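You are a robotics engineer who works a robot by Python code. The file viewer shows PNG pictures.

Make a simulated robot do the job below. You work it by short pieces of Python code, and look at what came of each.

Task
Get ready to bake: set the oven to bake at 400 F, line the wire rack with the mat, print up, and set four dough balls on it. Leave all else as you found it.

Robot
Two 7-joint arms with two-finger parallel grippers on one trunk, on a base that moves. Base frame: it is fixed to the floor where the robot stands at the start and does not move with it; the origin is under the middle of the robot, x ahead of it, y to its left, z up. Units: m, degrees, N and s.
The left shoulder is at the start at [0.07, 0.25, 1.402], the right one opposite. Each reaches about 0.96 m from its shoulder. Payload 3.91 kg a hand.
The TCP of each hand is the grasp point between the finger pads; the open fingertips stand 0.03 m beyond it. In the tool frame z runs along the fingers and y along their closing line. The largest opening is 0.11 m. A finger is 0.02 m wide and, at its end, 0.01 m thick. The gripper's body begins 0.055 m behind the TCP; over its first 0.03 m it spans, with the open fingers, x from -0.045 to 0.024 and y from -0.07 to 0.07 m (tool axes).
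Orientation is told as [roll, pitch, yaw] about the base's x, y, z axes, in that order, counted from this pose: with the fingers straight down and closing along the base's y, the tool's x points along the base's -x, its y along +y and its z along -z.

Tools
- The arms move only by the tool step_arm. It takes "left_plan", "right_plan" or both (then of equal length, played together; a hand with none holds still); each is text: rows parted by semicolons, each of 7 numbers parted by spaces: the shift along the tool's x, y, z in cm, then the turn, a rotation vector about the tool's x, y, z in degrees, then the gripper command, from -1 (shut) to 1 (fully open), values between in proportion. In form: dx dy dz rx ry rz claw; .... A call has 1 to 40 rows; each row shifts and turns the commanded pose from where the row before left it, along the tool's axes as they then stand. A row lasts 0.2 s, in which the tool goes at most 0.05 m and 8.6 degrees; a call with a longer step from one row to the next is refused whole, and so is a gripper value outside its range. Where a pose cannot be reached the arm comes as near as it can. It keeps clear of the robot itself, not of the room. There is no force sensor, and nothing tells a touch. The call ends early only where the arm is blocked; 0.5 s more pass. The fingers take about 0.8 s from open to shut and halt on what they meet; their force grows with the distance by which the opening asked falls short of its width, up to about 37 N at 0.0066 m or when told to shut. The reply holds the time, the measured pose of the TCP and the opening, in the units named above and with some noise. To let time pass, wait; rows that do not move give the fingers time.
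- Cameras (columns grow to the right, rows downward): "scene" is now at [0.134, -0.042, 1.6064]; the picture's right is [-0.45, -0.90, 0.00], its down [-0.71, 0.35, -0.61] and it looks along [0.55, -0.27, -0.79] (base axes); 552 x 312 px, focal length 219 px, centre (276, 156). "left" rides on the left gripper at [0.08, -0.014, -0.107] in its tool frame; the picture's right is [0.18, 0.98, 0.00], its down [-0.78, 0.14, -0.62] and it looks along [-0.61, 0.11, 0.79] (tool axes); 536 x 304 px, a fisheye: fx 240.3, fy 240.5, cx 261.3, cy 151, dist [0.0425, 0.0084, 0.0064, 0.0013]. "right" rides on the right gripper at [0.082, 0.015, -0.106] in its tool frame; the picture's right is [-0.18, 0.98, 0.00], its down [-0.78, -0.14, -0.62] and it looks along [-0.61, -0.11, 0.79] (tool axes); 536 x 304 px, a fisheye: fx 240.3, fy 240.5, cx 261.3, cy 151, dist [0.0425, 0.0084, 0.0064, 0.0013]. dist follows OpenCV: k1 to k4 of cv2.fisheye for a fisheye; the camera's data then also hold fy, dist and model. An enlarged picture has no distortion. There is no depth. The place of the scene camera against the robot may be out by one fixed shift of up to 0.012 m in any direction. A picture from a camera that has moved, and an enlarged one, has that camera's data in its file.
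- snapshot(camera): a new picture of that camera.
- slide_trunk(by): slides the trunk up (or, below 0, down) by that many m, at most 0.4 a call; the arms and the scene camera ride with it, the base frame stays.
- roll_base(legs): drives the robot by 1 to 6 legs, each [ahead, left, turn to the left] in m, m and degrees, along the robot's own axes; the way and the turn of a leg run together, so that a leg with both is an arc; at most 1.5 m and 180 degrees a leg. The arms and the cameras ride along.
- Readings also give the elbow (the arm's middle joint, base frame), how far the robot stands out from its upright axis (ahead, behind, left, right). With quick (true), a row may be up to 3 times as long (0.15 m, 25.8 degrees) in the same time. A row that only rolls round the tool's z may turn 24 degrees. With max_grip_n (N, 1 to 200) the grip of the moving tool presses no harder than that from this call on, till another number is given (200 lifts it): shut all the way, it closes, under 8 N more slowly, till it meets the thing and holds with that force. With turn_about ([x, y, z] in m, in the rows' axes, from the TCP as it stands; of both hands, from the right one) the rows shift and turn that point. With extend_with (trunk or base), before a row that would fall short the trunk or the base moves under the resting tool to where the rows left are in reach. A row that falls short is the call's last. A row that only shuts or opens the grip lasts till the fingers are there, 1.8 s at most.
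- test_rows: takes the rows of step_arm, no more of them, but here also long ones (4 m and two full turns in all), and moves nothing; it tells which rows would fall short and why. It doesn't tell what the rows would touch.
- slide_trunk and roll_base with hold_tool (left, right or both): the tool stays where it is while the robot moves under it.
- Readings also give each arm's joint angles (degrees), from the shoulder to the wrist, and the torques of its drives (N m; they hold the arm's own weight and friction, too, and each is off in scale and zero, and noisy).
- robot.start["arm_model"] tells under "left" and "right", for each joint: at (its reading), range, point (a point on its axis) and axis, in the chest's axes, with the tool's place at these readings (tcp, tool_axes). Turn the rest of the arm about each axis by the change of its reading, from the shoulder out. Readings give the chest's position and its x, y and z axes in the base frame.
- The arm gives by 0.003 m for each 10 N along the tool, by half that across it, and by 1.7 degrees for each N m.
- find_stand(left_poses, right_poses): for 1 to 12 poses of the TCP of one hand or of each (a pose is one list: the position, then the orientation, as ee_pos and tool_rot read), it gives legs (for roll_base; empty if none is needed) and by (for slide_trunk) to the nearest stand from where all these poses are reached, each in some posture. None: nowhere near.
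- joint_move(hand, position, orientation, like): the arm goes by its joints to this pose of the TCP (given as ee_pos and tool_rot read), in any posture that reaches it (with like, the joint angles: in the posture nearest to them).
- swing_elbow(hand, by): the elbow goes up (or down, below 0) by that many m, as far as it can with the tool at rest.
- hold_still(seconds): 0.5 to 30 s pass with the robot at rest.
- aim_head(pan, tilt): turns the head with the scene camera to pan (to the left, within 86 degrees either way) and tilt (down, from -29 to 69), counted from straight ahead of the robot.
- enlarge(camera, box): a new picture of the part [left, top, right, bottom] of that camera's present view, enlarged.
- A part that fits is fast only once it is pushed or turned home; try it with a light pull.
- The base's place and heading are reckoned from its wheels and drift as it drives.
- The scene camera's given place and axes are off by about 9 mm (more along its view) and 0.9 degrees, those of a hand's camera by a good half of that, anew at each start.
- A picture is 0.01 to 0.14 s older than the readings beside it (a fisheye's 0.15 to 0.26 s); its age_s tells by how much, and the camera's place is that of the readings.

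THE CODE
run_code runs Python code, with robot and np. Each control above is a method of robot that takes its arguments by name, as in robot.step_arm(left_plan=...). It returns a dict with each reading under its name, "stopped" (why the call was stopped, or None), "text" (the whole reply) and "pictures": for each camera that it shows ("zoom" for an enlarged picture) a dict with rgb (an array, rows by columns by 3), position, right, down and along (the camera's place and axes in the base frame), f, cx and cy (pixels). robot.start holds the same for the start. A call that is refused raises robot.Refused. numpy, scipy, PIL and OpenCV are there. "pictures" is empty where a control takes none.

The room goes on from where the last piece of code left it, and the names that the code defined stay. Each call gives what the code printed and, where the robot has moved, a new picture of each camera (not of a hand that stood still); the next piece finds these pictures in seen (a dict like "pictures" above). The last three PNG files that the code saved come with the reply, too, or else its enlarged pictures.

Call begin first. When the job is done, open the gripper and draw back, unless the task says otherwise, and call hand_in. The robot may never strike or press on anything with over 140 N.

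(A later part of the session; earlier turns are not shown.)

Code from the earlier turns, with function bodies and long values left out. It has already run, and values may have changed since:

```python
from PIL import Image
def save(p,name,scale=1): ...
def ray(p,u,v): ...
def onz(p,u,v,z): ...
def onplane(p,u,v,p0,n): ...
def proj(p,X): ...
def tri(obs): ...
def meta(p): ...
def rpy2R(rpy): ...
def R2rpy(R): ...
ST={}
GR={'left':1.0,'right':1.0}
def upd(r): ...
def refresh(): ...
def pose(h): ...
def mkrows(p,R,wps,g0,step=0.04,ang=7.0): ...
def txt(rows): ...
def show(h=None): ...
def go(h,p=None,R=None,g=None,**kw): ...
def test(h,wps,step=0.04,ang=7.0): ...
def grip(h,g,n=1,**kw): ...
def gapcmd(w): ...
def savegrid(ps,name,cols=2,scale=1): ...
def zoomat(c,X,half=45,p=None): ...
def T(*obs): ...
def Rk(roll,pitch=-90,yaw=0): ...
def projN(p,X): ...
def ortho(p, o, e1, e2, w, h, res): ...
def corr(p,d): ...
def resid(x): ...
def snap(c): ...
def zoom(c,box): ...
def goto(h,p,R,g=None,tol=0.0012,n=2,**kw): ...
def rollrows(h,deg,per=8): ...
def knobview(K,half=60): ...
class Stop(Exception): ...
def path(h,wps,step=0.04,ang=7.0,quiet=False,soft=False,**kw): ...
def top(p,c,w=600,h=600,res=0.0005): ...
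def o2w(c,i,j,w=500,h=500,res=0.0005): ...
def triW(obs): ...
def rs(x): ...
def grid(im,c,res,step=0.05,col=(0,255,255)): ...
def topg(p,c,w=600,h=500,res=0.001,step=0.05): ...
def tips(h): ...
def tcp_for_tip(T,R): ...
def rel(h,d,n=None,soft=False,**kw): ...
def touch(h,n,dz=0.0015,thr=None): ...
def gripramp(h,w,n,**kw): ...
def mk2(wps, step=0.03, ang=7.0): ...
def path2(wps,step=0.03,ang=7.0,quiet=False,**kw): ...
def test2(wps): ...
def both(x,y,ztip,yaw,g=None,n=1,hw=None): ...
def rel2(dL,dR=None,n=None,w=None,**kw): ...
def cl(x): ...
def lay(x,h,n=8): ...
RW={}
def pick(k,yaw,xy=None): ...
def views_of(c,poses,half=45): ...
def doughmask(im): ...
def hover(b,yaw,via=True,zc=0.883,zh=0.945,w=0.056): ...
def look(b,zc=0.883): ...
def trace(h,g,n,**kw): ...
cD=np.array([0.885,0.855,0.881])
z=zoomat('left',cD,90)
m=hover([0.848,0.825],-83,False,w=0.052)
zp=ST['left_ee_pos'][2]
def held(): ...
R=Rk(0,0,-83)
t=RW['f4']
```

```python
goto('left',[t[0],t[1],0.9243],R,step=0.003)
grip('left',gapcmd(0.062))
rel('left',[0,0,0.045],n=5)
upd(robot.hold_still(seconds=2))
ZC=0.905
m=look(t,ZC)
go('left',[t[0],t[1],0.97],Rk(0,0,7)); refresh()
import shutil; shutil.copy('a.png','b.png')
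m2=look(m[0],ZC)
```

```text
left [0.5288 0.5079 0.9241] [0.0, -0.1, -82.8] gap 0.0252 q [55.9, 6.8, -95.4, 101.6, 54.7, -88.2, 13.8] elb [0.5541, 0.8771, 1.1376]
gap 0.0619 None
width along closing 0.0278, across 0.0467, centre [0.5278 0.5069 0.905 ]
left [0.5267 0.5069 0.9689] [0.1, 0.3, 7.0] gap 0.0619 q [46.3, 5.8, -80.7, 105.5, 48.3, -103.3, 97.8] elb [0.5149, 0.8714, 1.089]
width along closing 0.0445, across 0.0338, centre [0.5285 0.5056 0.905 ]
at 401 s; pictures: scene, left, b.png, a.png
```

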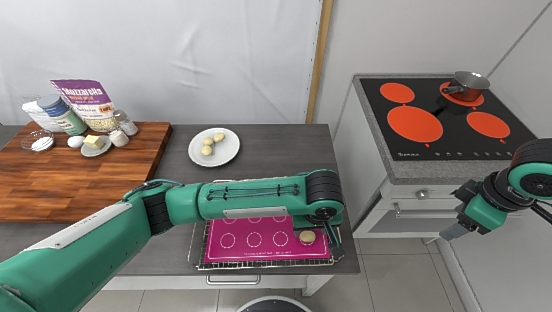

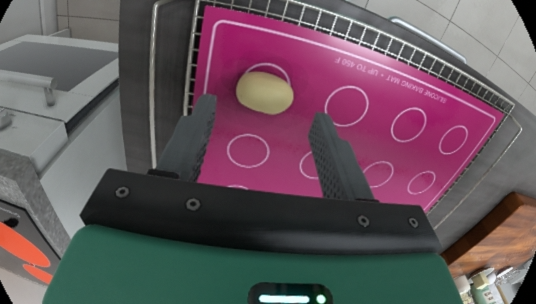

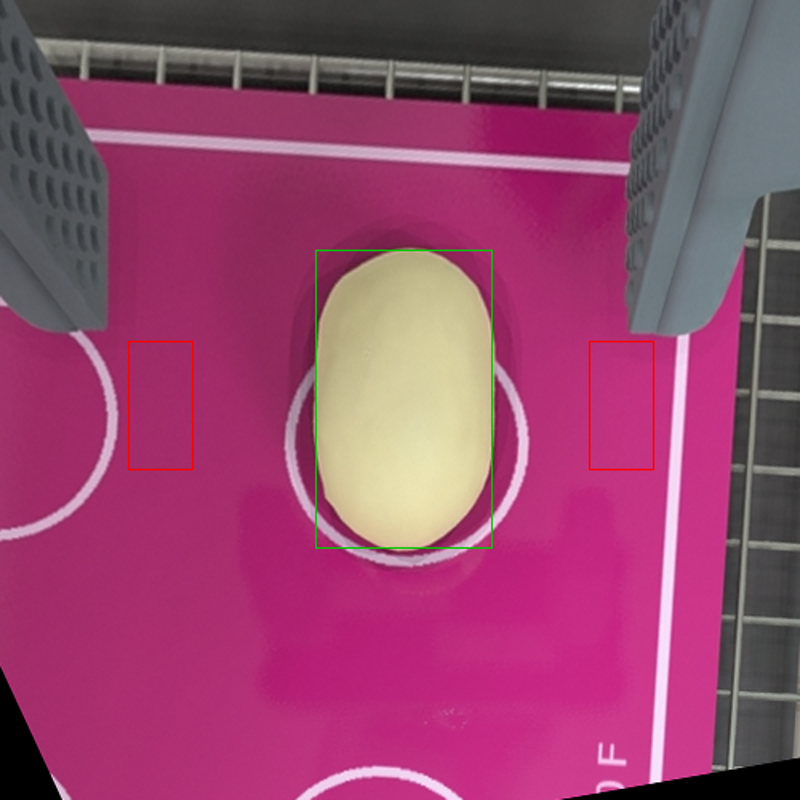

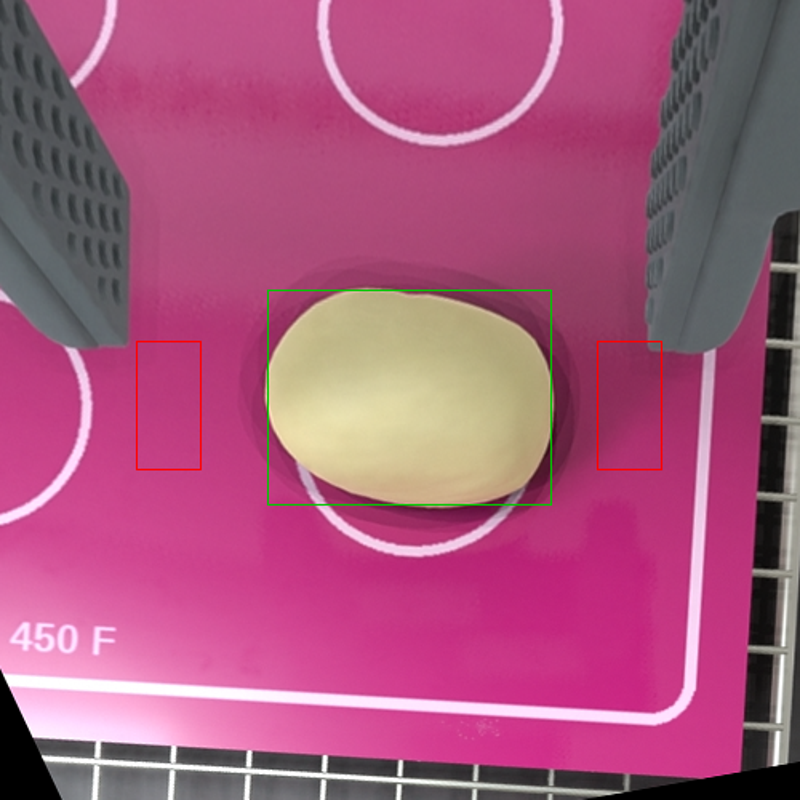

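```python
def squeeze(c,yaw,w,ztip,wopen=0.062,f=8):
    R=Rk(0,0,yaw)
    goto('left',[c[0],c[1],ztip+0.03],R,g=gapcmd(wopen),step=0.012)
    trace('left',gapcmd(w),1,max_grip_n=f)
    for i in range(2): refresh(); print(ST['t'],ST['left_finger_gap'])
    z=zoom('left',[190,50,340,180]); save(z,'c.png')
    grip('left',gapcmd(wopen))
    rel('left',[0,0,0.052],n=5)
squeeze([0.5283,0.5062],7,0.035,0.891)
refresh(); m=look(t,ZC); shutil.copy('a.png','b.png')
go('left',[t[0],t[1],0.972],Rk(0,0,-83)); refresh(); m2=look(t,ZC)
```

```text
left [0.5303 0.5065 0.9224] [-0.5, 0.0, 6.9] gap 0.0619 q [44.3, 6.7, -83.7, 101.3, 45.0, -97.1, 95.4] elb [0.5051, 0.8768, 1.0795]
[(406.0, 0.033)]
406.5 0.0353
407.0 0.0353
gap 0.0621 None
width along closing 0.0395, across 0.0350, centre [0.5278 0.5037 0.905 ]
left [0.5286 0.5062 0.9716] [-0.3, -0.2, -83.4] gap 0.0621 q [61.2, 6.4, -94.7, 105.5, 60.4, -90.2, 16.4] elb [0.5746, 0.8769, 1.1688]
width along closing 0.0300, across 0.0433, centre [0.5281 0.5054 0.905 ]
at 413 s; pictures: scene, left, c.png, b.png, a.png
```

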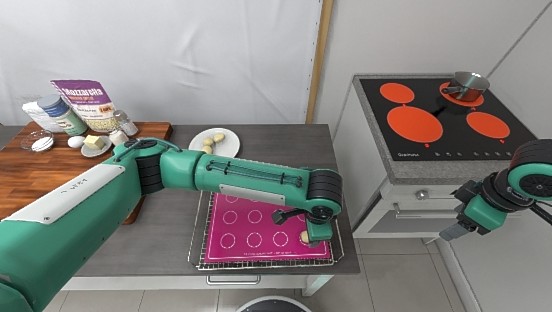

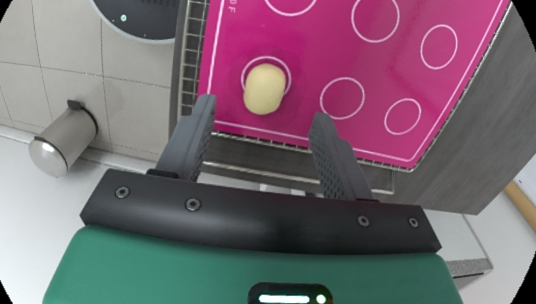

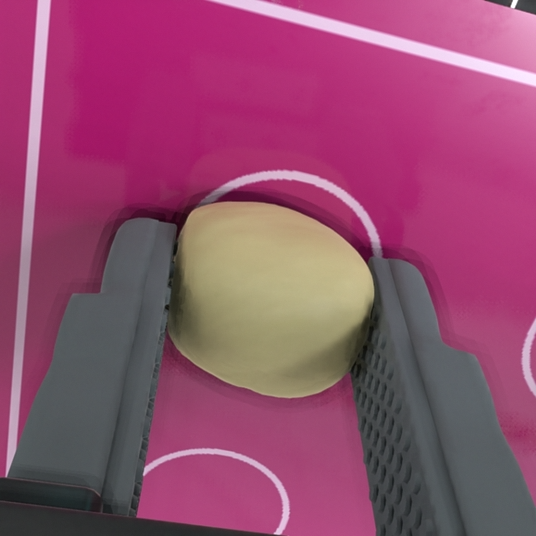

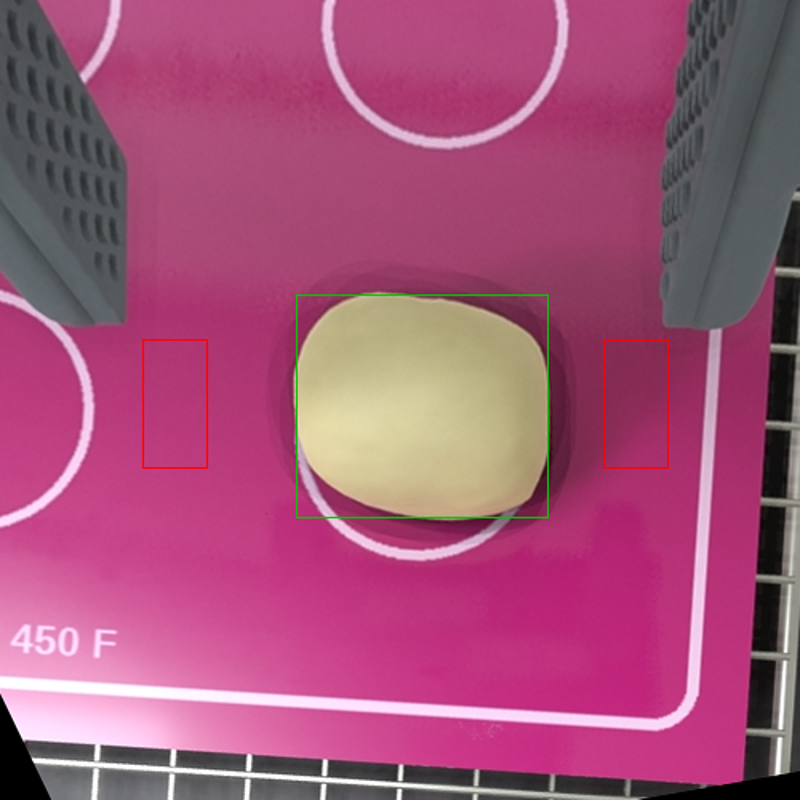

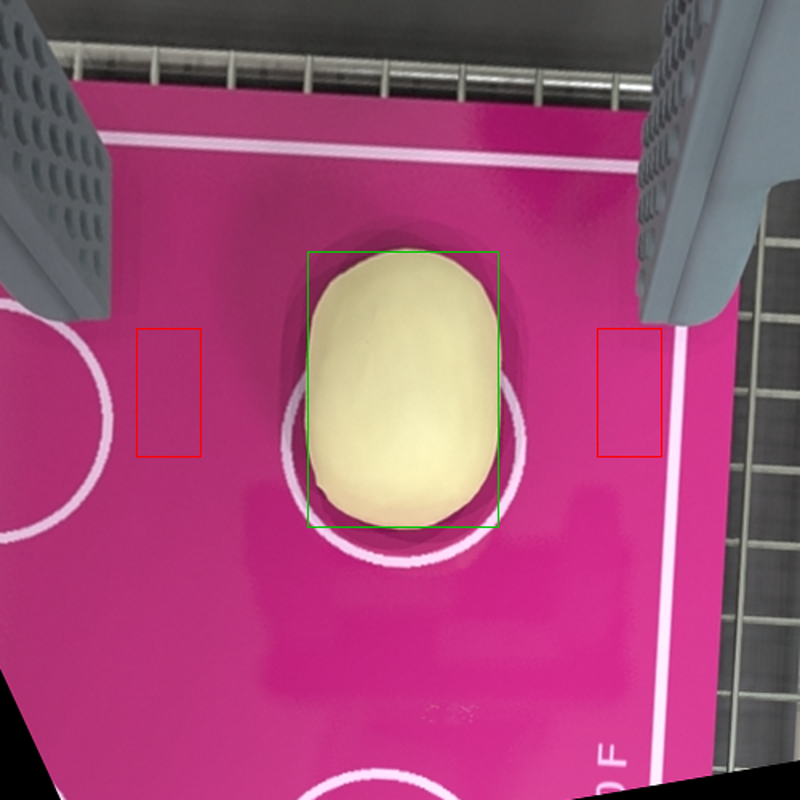

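```python
rel('left',[0,0,0.02],n=1)
m=hover([0.851,0.876],-10,True)
R=Rk(0,0,-10)
goto('left',[m[0][0],m[0][1],0.9015],R,step=0.012)
trace('left',gapcmd(0.041),1,max_grip_n=1)
trace('left',gapcmd(0.031),3)
save(zoom('left',[190,50,340,180]),'b.png')
```

```text
left [0.8508 0.8744 0.9473] [0.0, 0.0, -10.1] gap 0.0558 q [63.6, 33.4, -77.4, 67.0, 70.6, -79.1, 22.5] elb [0.5334, 1.0528, 1.2126]
width along closing 0.0398, across 0.0470, centre [0.8515 0.8764 0.883 ]
left [0.8522 0.877  0.9012] [-0.1, 0.1, -10.1] gap 0.0558 q [60.6, 31.1, -77.5, 61.6, 69.3, -75.1, 20.0] elb [0.5284, 1.042, 1.193]
[(422.6, 0.0399)]
[(423.4, 0.0328), (423.7, 0.0328), (424.0, 0.0328)]
at 424 s; pictures: scene, left, a.png, b.png
```

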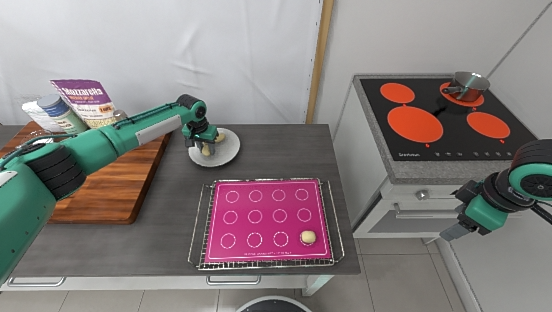

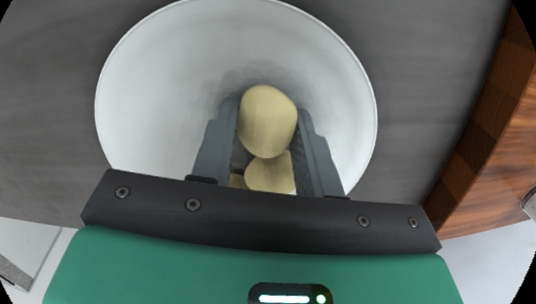

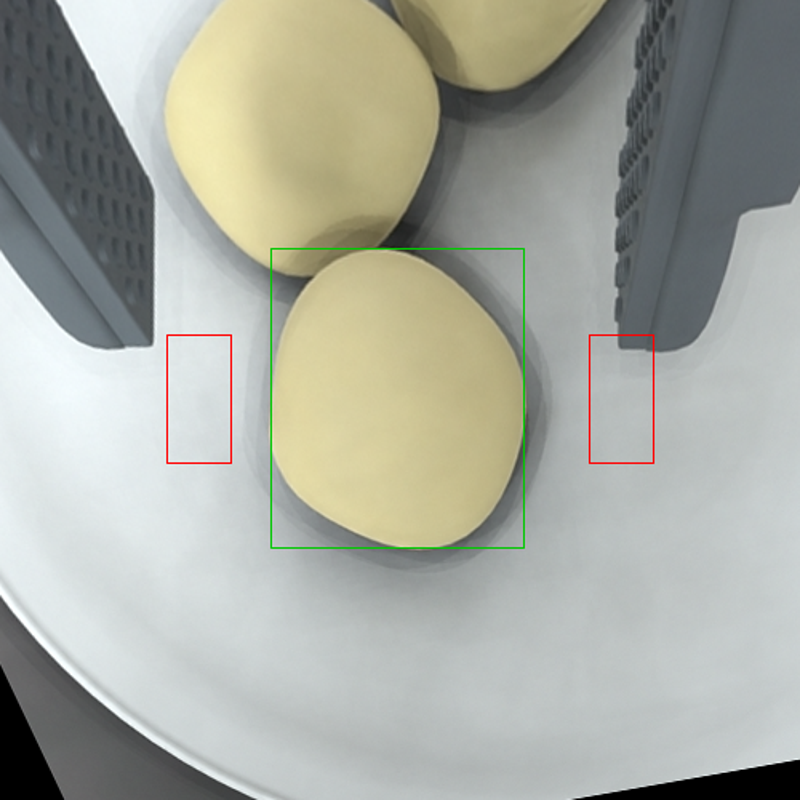

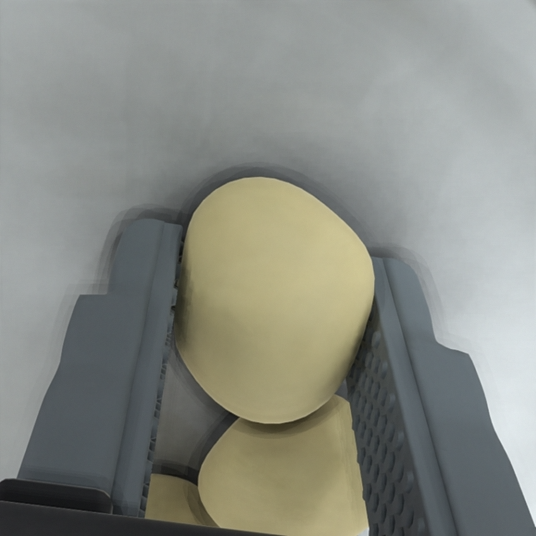

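```python
refresh(); print(ST['t'],ST['left_finger_gap'])
trace('left',-1,3)
zp=ST['left_ee_pos'][2]
rel('left',[0,0,0.006],n=2); print(ST['t'],ST['left_finger_gap'])
rel('left',[0,0,0.008],n=2); print(ST['t'],ST['left_finger_gap'])
for i in range(3): refresh(); print(ST['t'],ST['left_finger_gap'])
save(zoom('left',[190,50,340,180]),'b.png')
```

```text
424.5 0.0328
[(425.1, 0.0294), (425.4, 0.0293), (425.7, 0.0293)]
426.4 0.0292
427.2 0.0292
427.7 0.0292
428.2 0.0292
428.7 0.0292
at 429 s; pictures: scene, left, b.png
```

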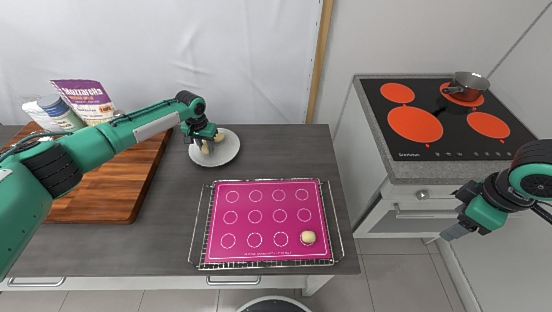

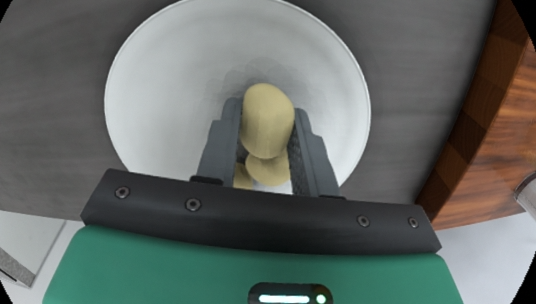

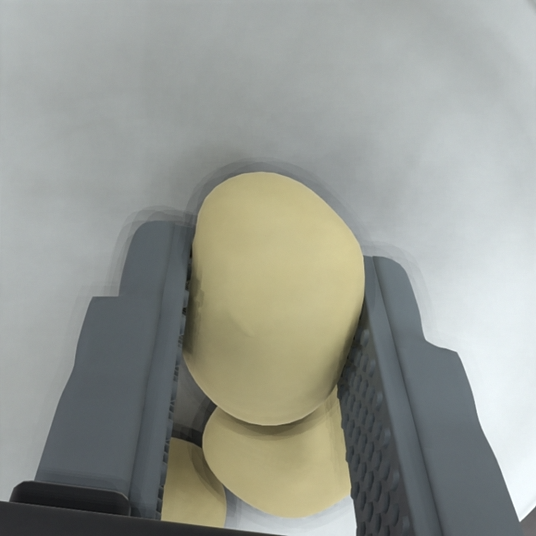

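```python
def place(k,yaw,zp):
    R=Rk(0,0,yaw); t=RW[k]
    rel('left',[0,0,0.055],n=5); assert held()
    P=pose('left')[0]; mid=(P+np.array([t[0],t[1],0.972]))/2
    path('left',[(mid,R)],step=0.025,quiet=True); assert held()
    path('left',[([t[0],t[1],0.972],R)],step=0.025,quiet=True); assert held()
    goto('left',[t[0],t[1],zp+0.030],R,step=0.01)
    goto('left',[t[0],t[1],zp+0.0215],R,step=0.003)
    grip('left',gapcmd(0.062))
    rel('left',[0,0,0.05],n=5)
    upd(robot.hold_still(seconds=1))
def look2(t,yaw,yaw2):
    goto('left',[t[0],t[1],0.974],Rk(0,0,yaw)); refresh(); m=look(t,ZC); shutil.copy('a.png','b.png')
    goto('left',[t[0],t[1],0.974],Rk(0,0,yaw2)); refresh(); m2=look(t,ZC)
    savegrid([np.array(Image.open('b.png')),np.array(Image.open('a.png'))],'a.png',scale=0.75); import os; os.remove('b.png')
    return m,m2
place('b3',-10,zp)
m,m2=look2(RW['b3'],-10,-100)
```

```text
dough fraction 0.60 gap 0.0292
dough fraction 0.60 gap 0.0292
dough fraction 0.51 gap 0.0234
left [0.6646 0.5944 0.9325] [-0.2, 0.0, -10.0] gap 0.0232 q [56.6, 16.8, -83.9, 92.7, 58.0, -87.2, 64.7] elb [0.5475, 0.948, 1.1525]
left [0.6665 0.5928 0.922 ] [0.3, 0.2, -10.0] gap 0.0232 q [57.0, 16.2, -85.3, 91.3, 58.1, -86.2, 64.6] elb [0.5502, 0.9437, 1.1527]
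gap 0.062 None
left [0.6677 0.5931 0.9754] [-0.2, 0.0, -10.0] gap 0.062 q [59.7, 17.2, -82.2, 96.0, 61.1, -90.8, 66.2] elb [0.557, 0.9539, 1.1688]
width along closing 0.0358, across 0.0465, centre [0.6586 0.566  0.905 ]
left [0.6655 0.5926 0.9742] [0.2, 0.1, -100.4] gap 0.062 q [68.6, 17.5, -93.6, 96.0, 68.1, -82.5, -19.9] elb [0.5822, 0.9518, 1.2204]
width along closing 0.0445, across 0.0408, centre [0.6597 0.5663 0.905 ]
at 447 s; pictures: scene, left, a.png
```

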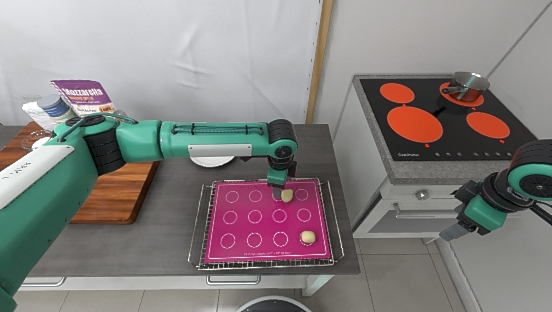

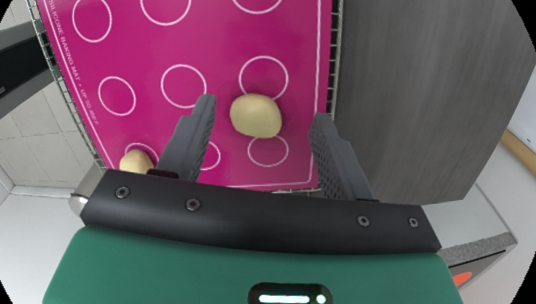

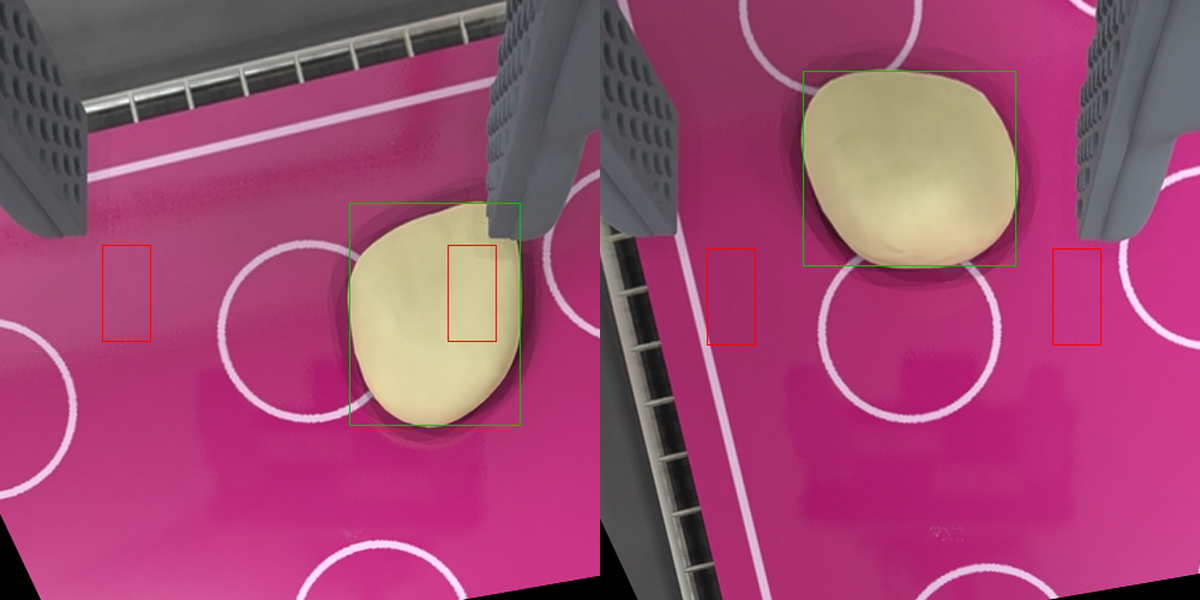

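```python
rel('left',[0,0,0.02],n=1)
m=hover([0.899,0.882],-125,True)
```

```text
left [0.8985 0.8815 0.9449] [0.0, -0.2, -125.1] gap 0.056 q [71.2, 27.3, -89.1, 51.8, 81.5, -73.5, -99.8] elb [0.5672, 1.0168, 1.2461]
width along closing 0.0390, across 0.0442, centre [0.8973 0.882  0.883 ]
at 452 s; pictures: scene, left, a.png
```

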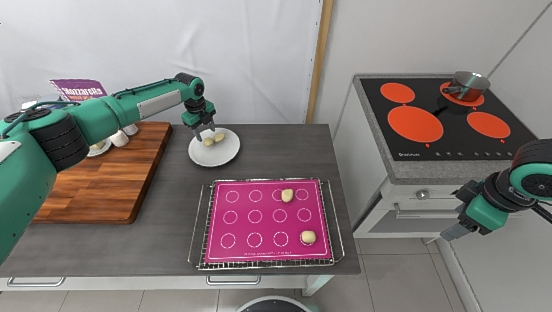

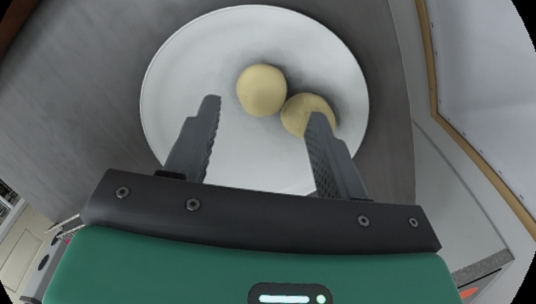

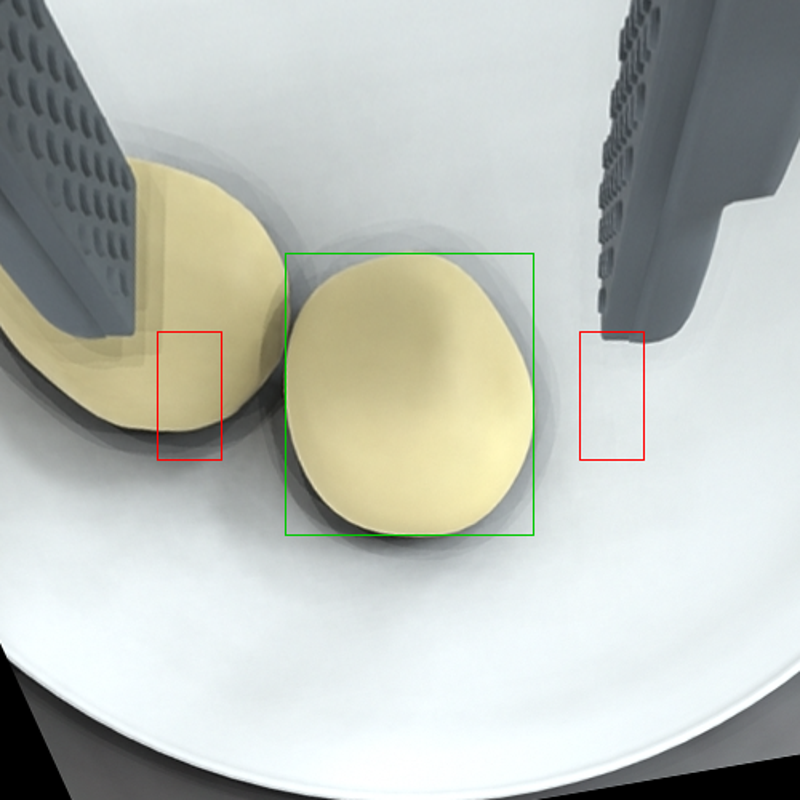

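```python
m=hover([0.898,0.882],-55,False)
```

```text
left [0.8973 0.8823 0.9448] [0.2, -0.1, -55.2] gap 0.056 q [70.3, 27.8, -87.1, 53.1, 79.5, -74.1, -29.1] elb [0.565, 1.0216, 1.241]
width along closing 0.0408, across 0.0438, centre [0.8968 0.882  0.883 ]
at 457 s; pictures: scene, left, a.png
```

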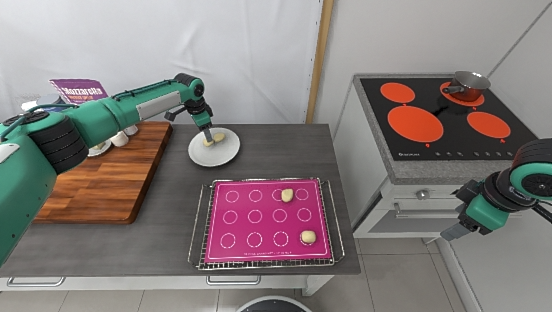

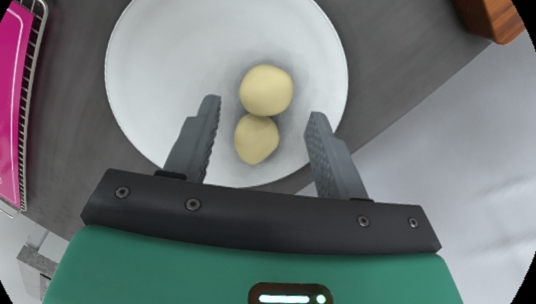

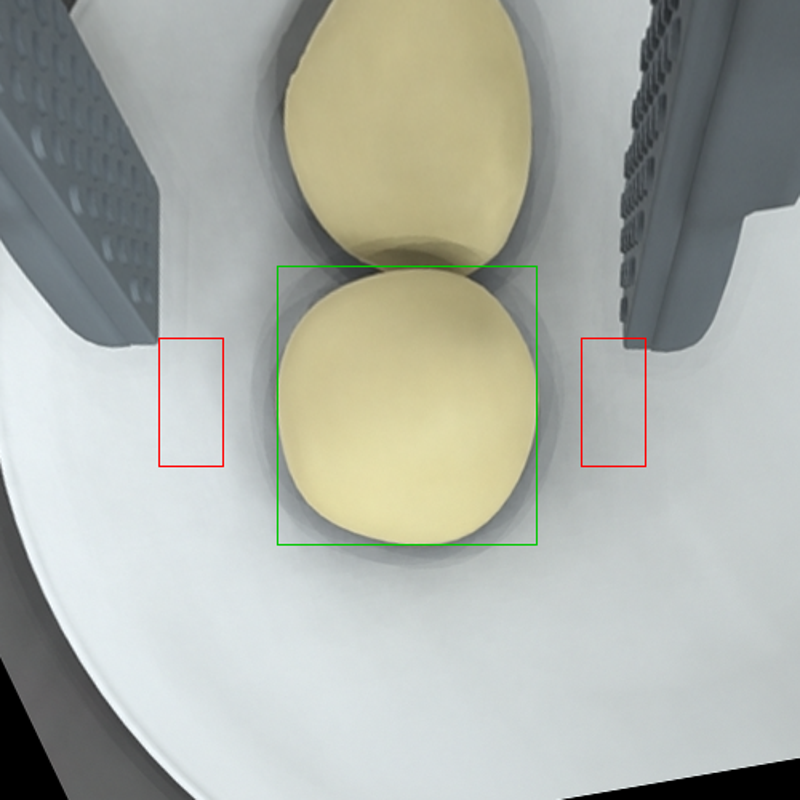

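```python
def smooth(h,p1,n):
    P,R=pose(h); d=np.array(p1)-P; s=(1-np.cos(np.pi*np.arange(n+1)/n))/2
    r=upd(robot.step_arm(**{h+'_plan':txt([list(R.T@d*(s[i+1]-s[i])*100)+[0,0,0,GR[h]] for i in range(n)])}))
    if r['stopped']: raise Stop(r['stopped'])
def place(k,yaw,zp,dz=0.0215):
    R=Rk(0,0,yaw); t=RW[k]
    P=pose('left')[0]
    smooth('left',[P[0],P[1],0.965],8); assert held()
    smooth('left',[t[0],t[1],0.965],22); assert held()
    smooth('left',[t[0],t[1],zp+dz+0.005],6)
    goto('left',[t[0],t[1],zp+dz],R,step=0.003)
    grip('left',gapcmd(0.062))
    rel('left',[0,0,0.05],n=5)
    upd(robot.hold_still(seconds=1))
R=Rk(0,0,-55)
goto('left',[m[0][0],m[0][1],0.9015],R,step=0.012)
trace('left',gapcmd(0.042),1,max_grip_n=1)
trace('left',gapcmd(0.033),2)
trace('left',-1,2)
zp=ST['left_ee_pos'][2]
rel('left',[0,0,0.012],n=4); assert held()
place('b1',-55,zp)
m,m2=look2(RW['b1'],-55,-145)
```

```text
left [0.8959 0.8824 0.9016] [0.2, -0.1, -55.0] gap 0.056 q [67.6, 25.1, -88.4, 47.4, 80.0, -70.2, -31.6] elb [0.5636, 1.0018, 1.2225]
[(459.1, 0.0403)]
[(460.2, 0.0342), (460.8, 0.0309)]
[(461.2, 0.0309), (461.5, 0.0309)]
dough fraction 0.61 gap 0.0308
dough fraction 0.57 gap 0.0268
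dough fraction 0.54 gap 0.0267
left [0.6573 0.7472 0.9238] [0.0, -0.1, -55.0] gap 0.0267 q [63.9, 37.2, -94.9, 103.7, 64.1, -75.3, 15.4] elb [0.5158, 1.0778, 1.2153]
gap 0.0619 None
left [0.6565 0.7471 0.9748] [-0.1, -0.1, -54.8] gap 0.0619 q [68.5, 38.8, -93.6, 108.2, 68.3, -79.3, 16.8] elb [0.5222, 1.0841, 1.2409]
width along closing 0.0298, across 0.0445, centre [0.6564 0.7452 0.905 ]
left [0.6564 0.7472 0.9731] [-0.4, 0.3, -145.6] gap 0.0619 q [75.2, 37.6, -102.8, 107.9, 71.1, -73.8, -71.4] elb [0.5364, 1.0784, 1.2777]
width along closing 0.0423, across 0.0353, centre [0.6573 0.7448 0.905 ]
at 480 s; pictures: scene, left, a.png
```

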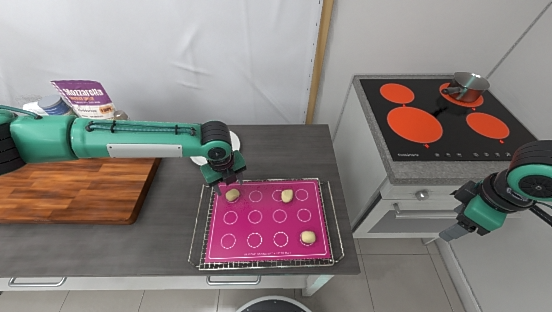

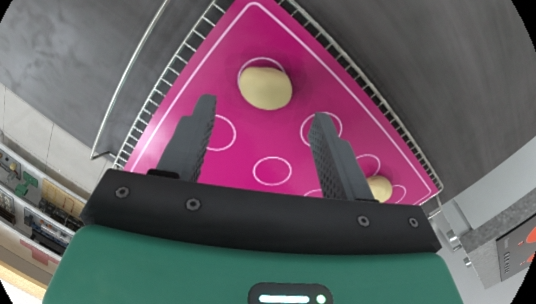

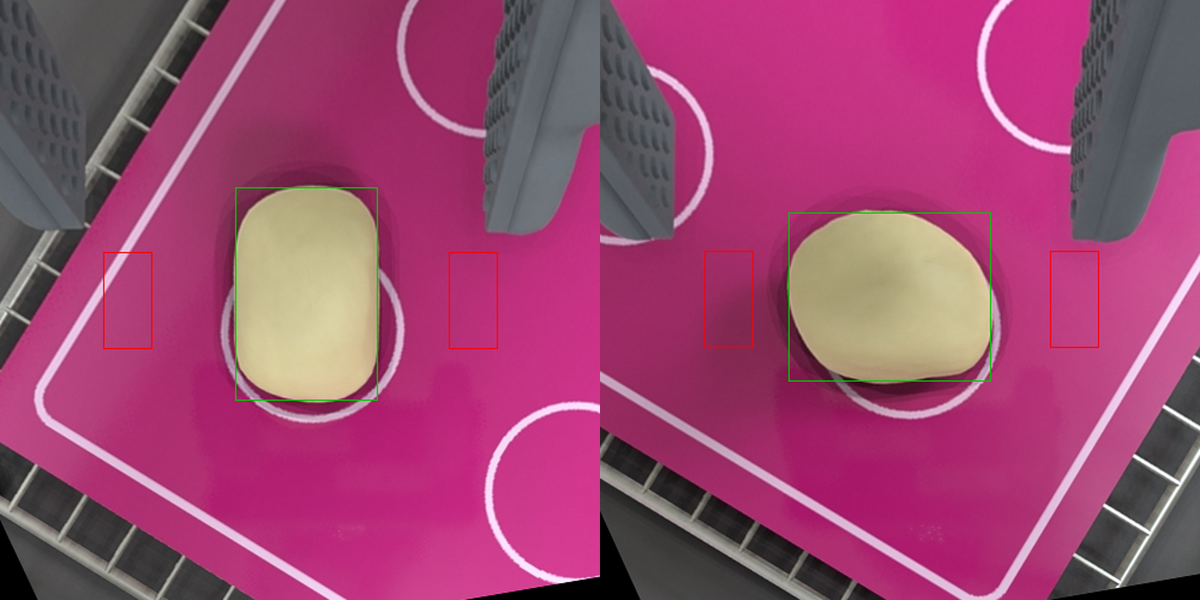

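```python
squeeze([0.6568,0.7455],-145,0.034,0.891)
refresh(); m=look(RW['b1'],ZC); shutil.copy('a.png','b.png')
rel('left',[0,0,0.02],n=1)
m=hover([0.923,0.843],-145,True,zc=0.877,w=0.066)
```

```text
left [0.6568 0.7447 0.9217] [-0.1, 0.0, -145.3] gap 0.0619 q [70.5, 35.8, -104.1, 103.0, 67.4, -69.7, -72.2] elb [0.5338, 1.0673, 1.2478]
[(483.8, 0.0325)]
484.3 0.0366
484.8 0.0336
gap 0.0619 None
width along closing 0.0372, across 0.0375, centre [0.659  0.7444 0.905 ]
left [0.9232 0.8448 0.9465] [-0.3, 0.1, -144.9] gap 0.0661 q [73.7, 19.4, -94.9, 42.1, 86.8, -71.7, -121.4] elb [0.5899, 0.9638, 1.256]
width along closing 0.0498, across 0.0428, centre [0.9219 0.8419 0.877 ]
at 493 s; pictures: scene, left, c.png, b.png, a.png
```

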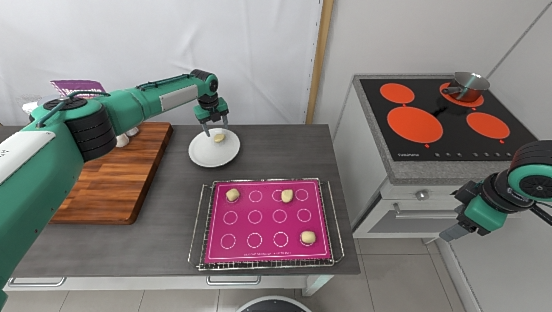

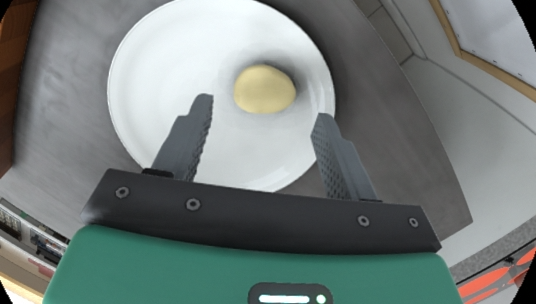

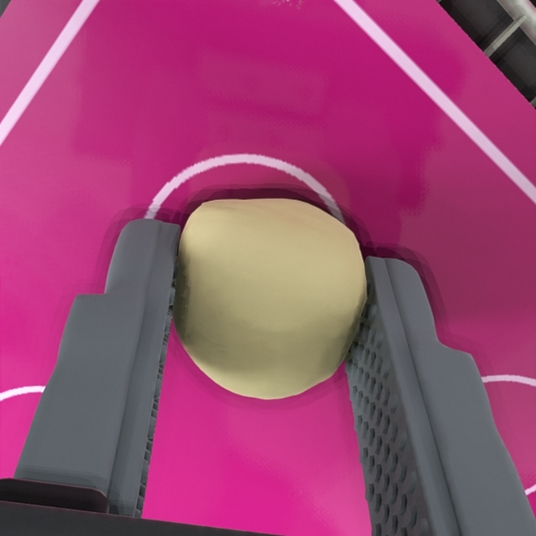

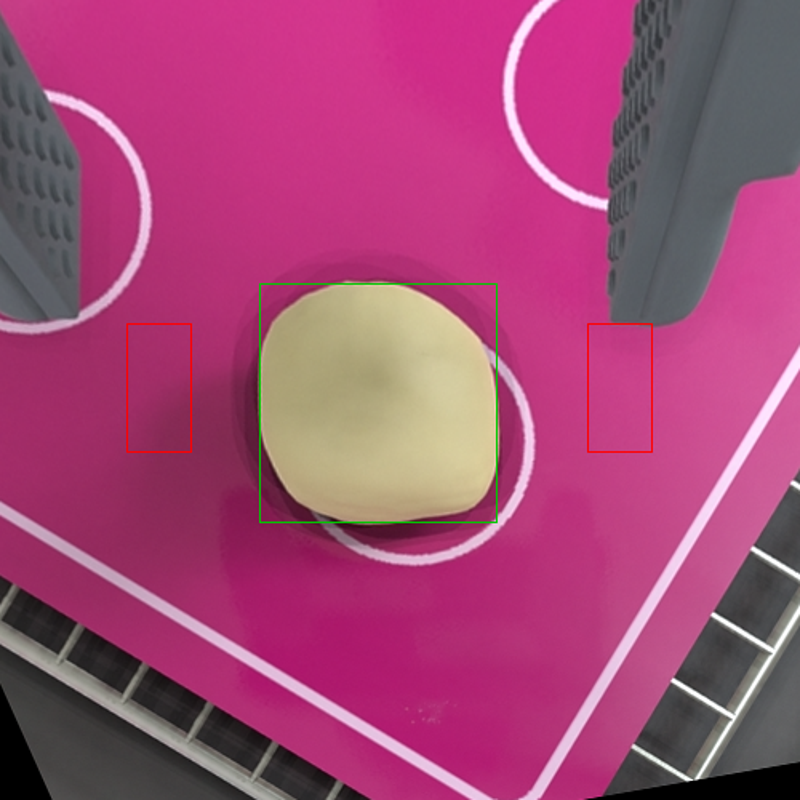

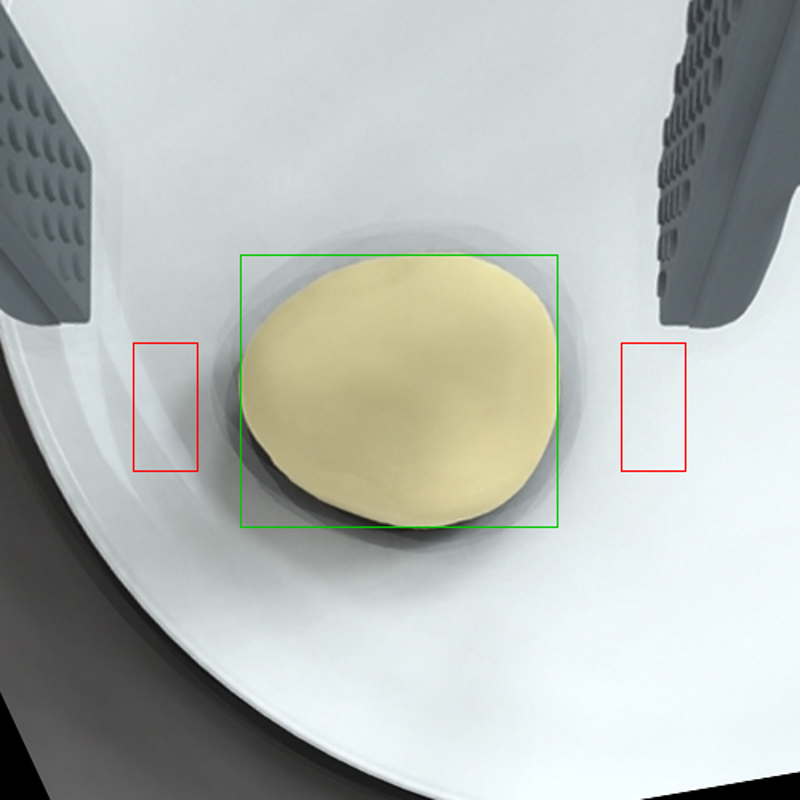

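```python
R=Rk(0,0,-145); dr=R[:,1]; c=m[0].copy()
p0=c-0.005*dr
goto('left',[p0[0],p0[1],0.909],R,step=0.008)
p1=p0-0.015*dr; p2=p0-0.035*dr
path('left',[([p1[0],p1[1],0.9045],R),([p2[0],p2[1],0.902],R)],step=0.004)
rel('left',0.004*dr,n=1)
rel('left',[0,0,0.043],n=4); refresh()
m=look(c-0.03*dr,0.877)
```

```text
left [0.9189 0.845  0.9091] [0.2, 0.1, -145.0] gap 0.0661 q [70.5, 17.8, -94.1, 38.3, 86.0, -68.8, -123.4] elb [0.5868, 0.9556, 1.2358]
left [0.8991 0.8752 0.9014] [0.3, 0.1, -145.0] gap 0.0661 q [70.2, 23.7, -95.8, 45.7, 86.2, -67.1, -121.6] elb [0.5732, 0.9913, 1.2379]
width along closing 0.0493, across 0.0430, centre [0.9073 0.8656 0.877 ]
at 499 s; pictures: scene, left, a.png
```

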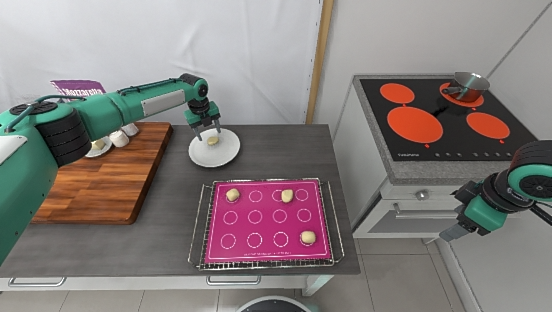

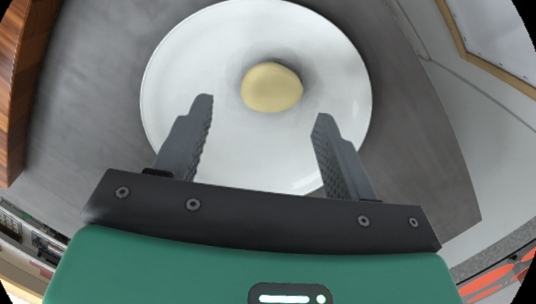

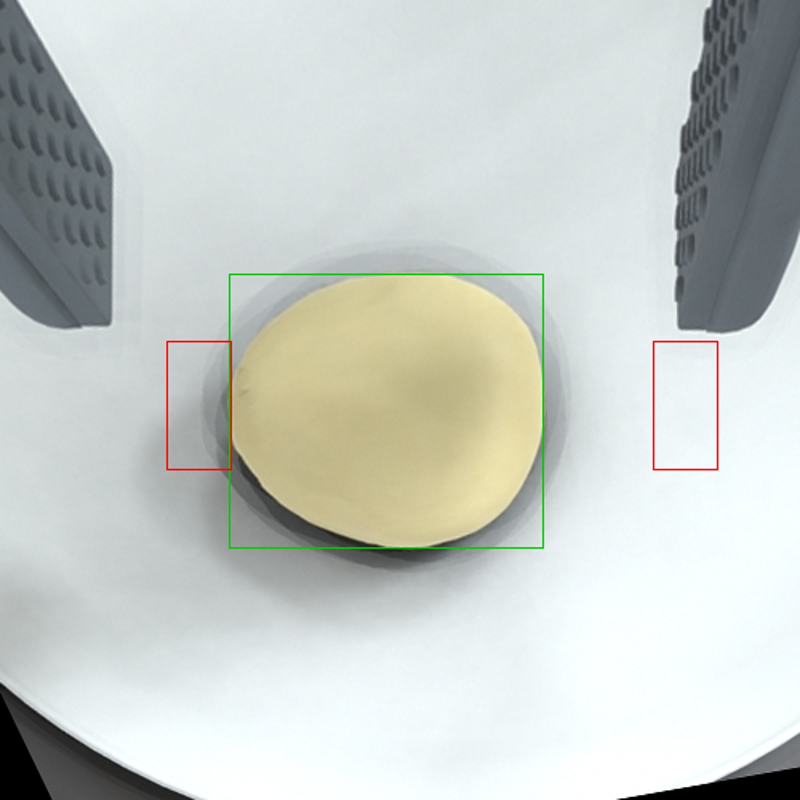

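```python
c=m[0].copy()
goto('left',[c[0],c[1],0.945],R,g=gapcmd(0.06))
squeeze(c,-145,0.035,0.870,wopen=0.06)
refresh(); m=look(c,0.880); shutil.copy('a.png','b.png')
goto('left',[c[0],c[1],0.95],Rk(0,0,-55)); refresh(); m2=look(m[0],0.880)
```

```text
left [0.9075 0.8657 0.9452] [-0.2, -0.3, -144.9] gap 0.0601 q [73.3, 24.1, -94.3, 48.2, 86.0, -71.7, -119.9] elb [0.5785, 0.9937, 1.2582]
left [0.9071 0.8661 0.8996] [0.1, 0.1, -144.9] gap 0.0601 q [70.6, 21.4, -96.0, 42.6, 86.9, -67.6, -122.4] elb [0.5817, 0.9777, 1.2332]
[(504.4, 0.0333)]
504.9 0.0378
505.4 0.0348
gap 0.0601 None
width along closing 0.0408, across 0.0440, centre [0.9097 0.8654 0.88  ]
left [0.907  0.8652 0.948 ] [0.0, -0.1, -55.1] gap 0.0601 q [73.9, 24.5, -95.3, 49.1, 86.6, -71.3, -29.6] elb [0.5795, 0.9964, 1.2592]
width along closing 0.0425, across 0.0452, centre [0.9112 0.864  0.88  ]
at 513 s; pictures: scene, left, c.png, b.png, a.png
```

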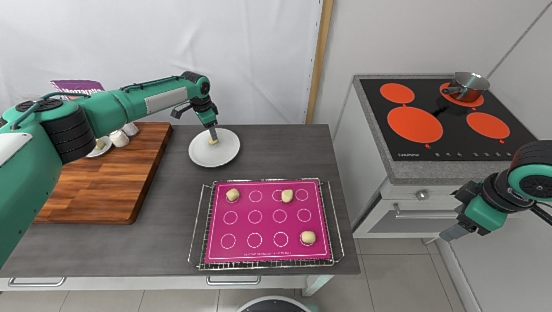

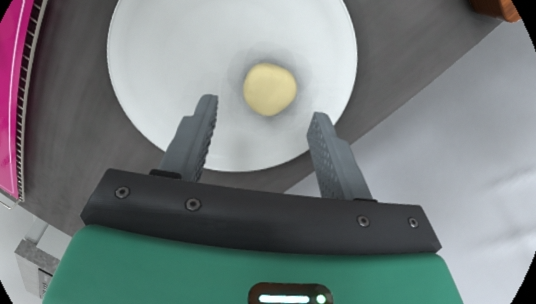

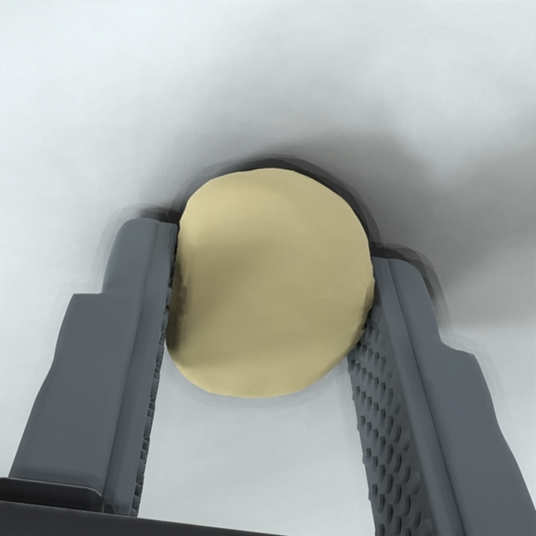

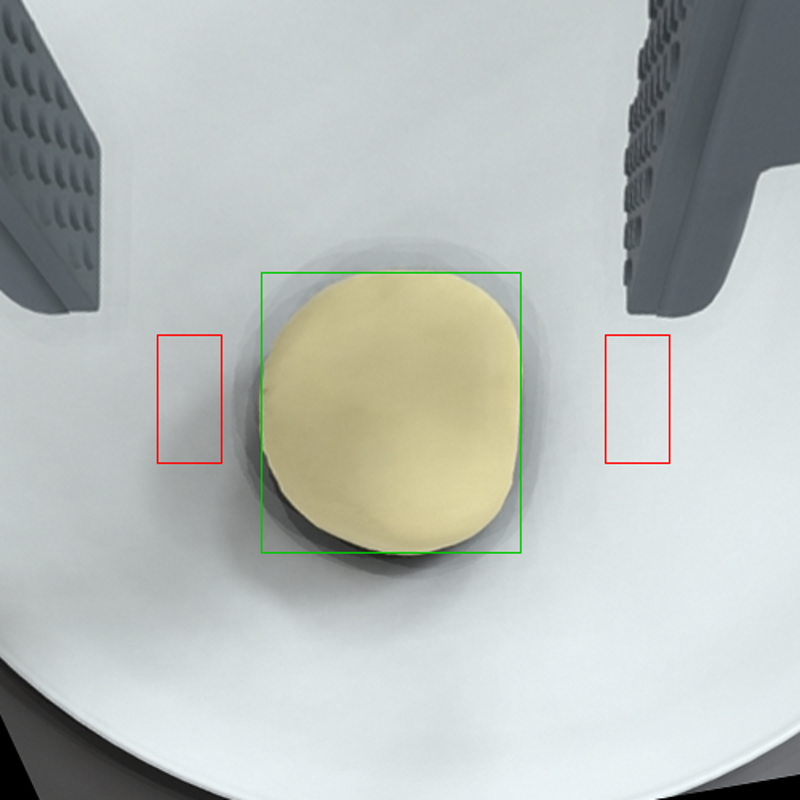

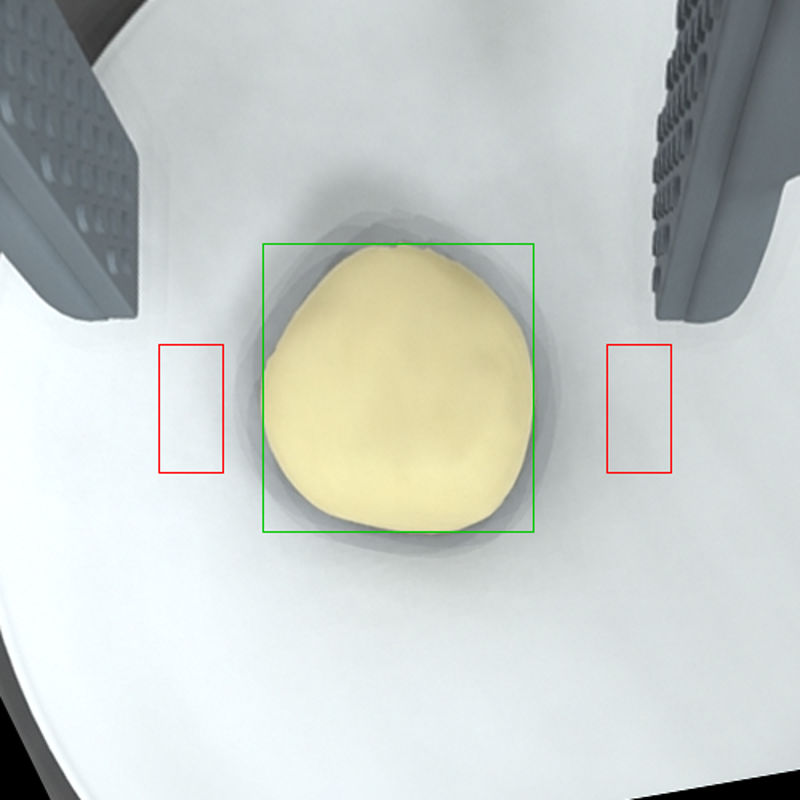

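```python
R=Rk(0,0,-55); c=(m[0]+m2[0])/2
goto('left',[c[0],c[1],0.900],R,step=0.012)
trace('left',gapcmd(0.043),1,max_grip_n=1)
trace('left',gapcmd(0.033),2)
trace('left',-1,2)
zp=ST['left_ee_pos'][2]
rel('left',[0,0,0.012],n=4); save(zoom('left',[190,50,340,180]),'c.png'); assert held()
```

```text
left [0.9108 0.8649 0.9008] [0.2, 0.0, -55.1] gap 0.0601 q [69.7, 20.1, -94.1, 39.9, 85.9, -68.1, -34.2] elb [0.5816, 0.9703, 1.2318]
[(516.9, 0.0411)]
[(518.1, 0.0341), (518.4, 0.0341)]
[(519.3, 0.0307), (519.6, 0.0307)]
dough fraction 0.67 gap 0.0305
at 521 s; pictures: scene, left, c.png
```

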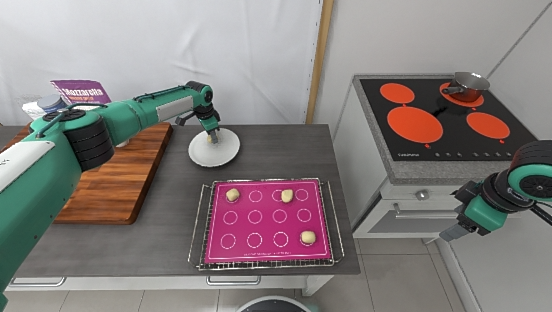

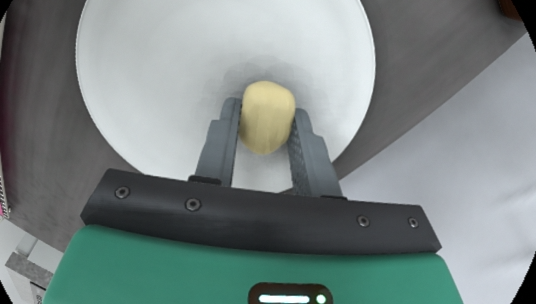

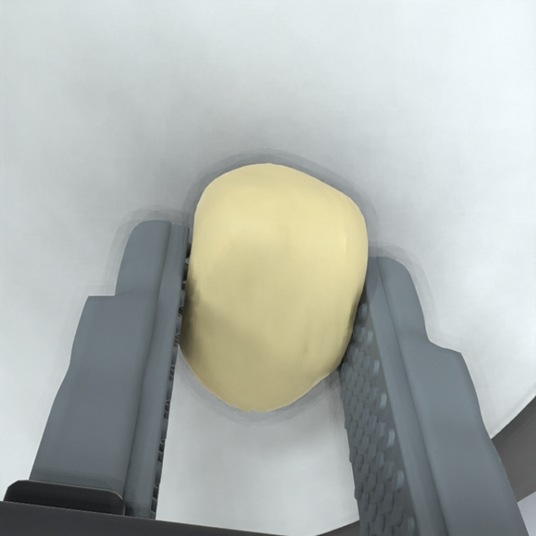

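```python
def place(k,yaw,zp,dz=0.0215,zc=0.99):
    R=Rk(0,0,yaw); t=RW[k]
    P=pose('left')[0]
    smooth('left',[P[0],P[1],zc],10); assert held()
    smooth('left',[t[0],t[1],zc],26); assert held()
    smooth('left',[t[0],t[1],zp+dz+0.005],8)
    goto('left',[t[0],t[1],zp+dz],R,step=0.003)
    grip('left',gapcmd(0.062))
    rel('left',[0,0,0.05],n=5)
    upd(robot.hold_still(seconds=1))
place('f2',-55,zp)
m,m2=look2(RW['f2'],-55,-145)
```

```text
dough fraction 0.63 gap 0.0305
dough fraction 0.64 gap 0.0263
left [0.5191 0.6599 0.9216] [-0.3, -0.1, -55.1] gap 0.0263 q [65.9, 27.4, -107.7, 118.5, 56.7, -76.6, 43.0] elb [0.5497, 1.0189, 1.2065]
gap 0.0615 None
left [0.5195 0.661  0.9754] [-0.3, 0.3, -55.2] gap 0.0615 q [70.6, 28.1, -104.7, 123.5, 62.4, -80.5, 44.5] elb [0.5618, 1.0227, 1.2345]
width along closing 0.0300, across 0.0485, centre [0.5169 0.6605 0.905 ]
left [0.5182 0.6629 0.9735] [-0.1, -0.1, -144.8] gap 0.0615 q [82.0, 24.2, -117.6, 123.4, 65.5, -69.3, -39.5] elb [0.5894, 0.9969, 1.3021]
width along closing 0.0452, across 0.0360, centre [0.5184 0.6596 0.905 ]
at 543 s; pictures: scene, left, a.png
```

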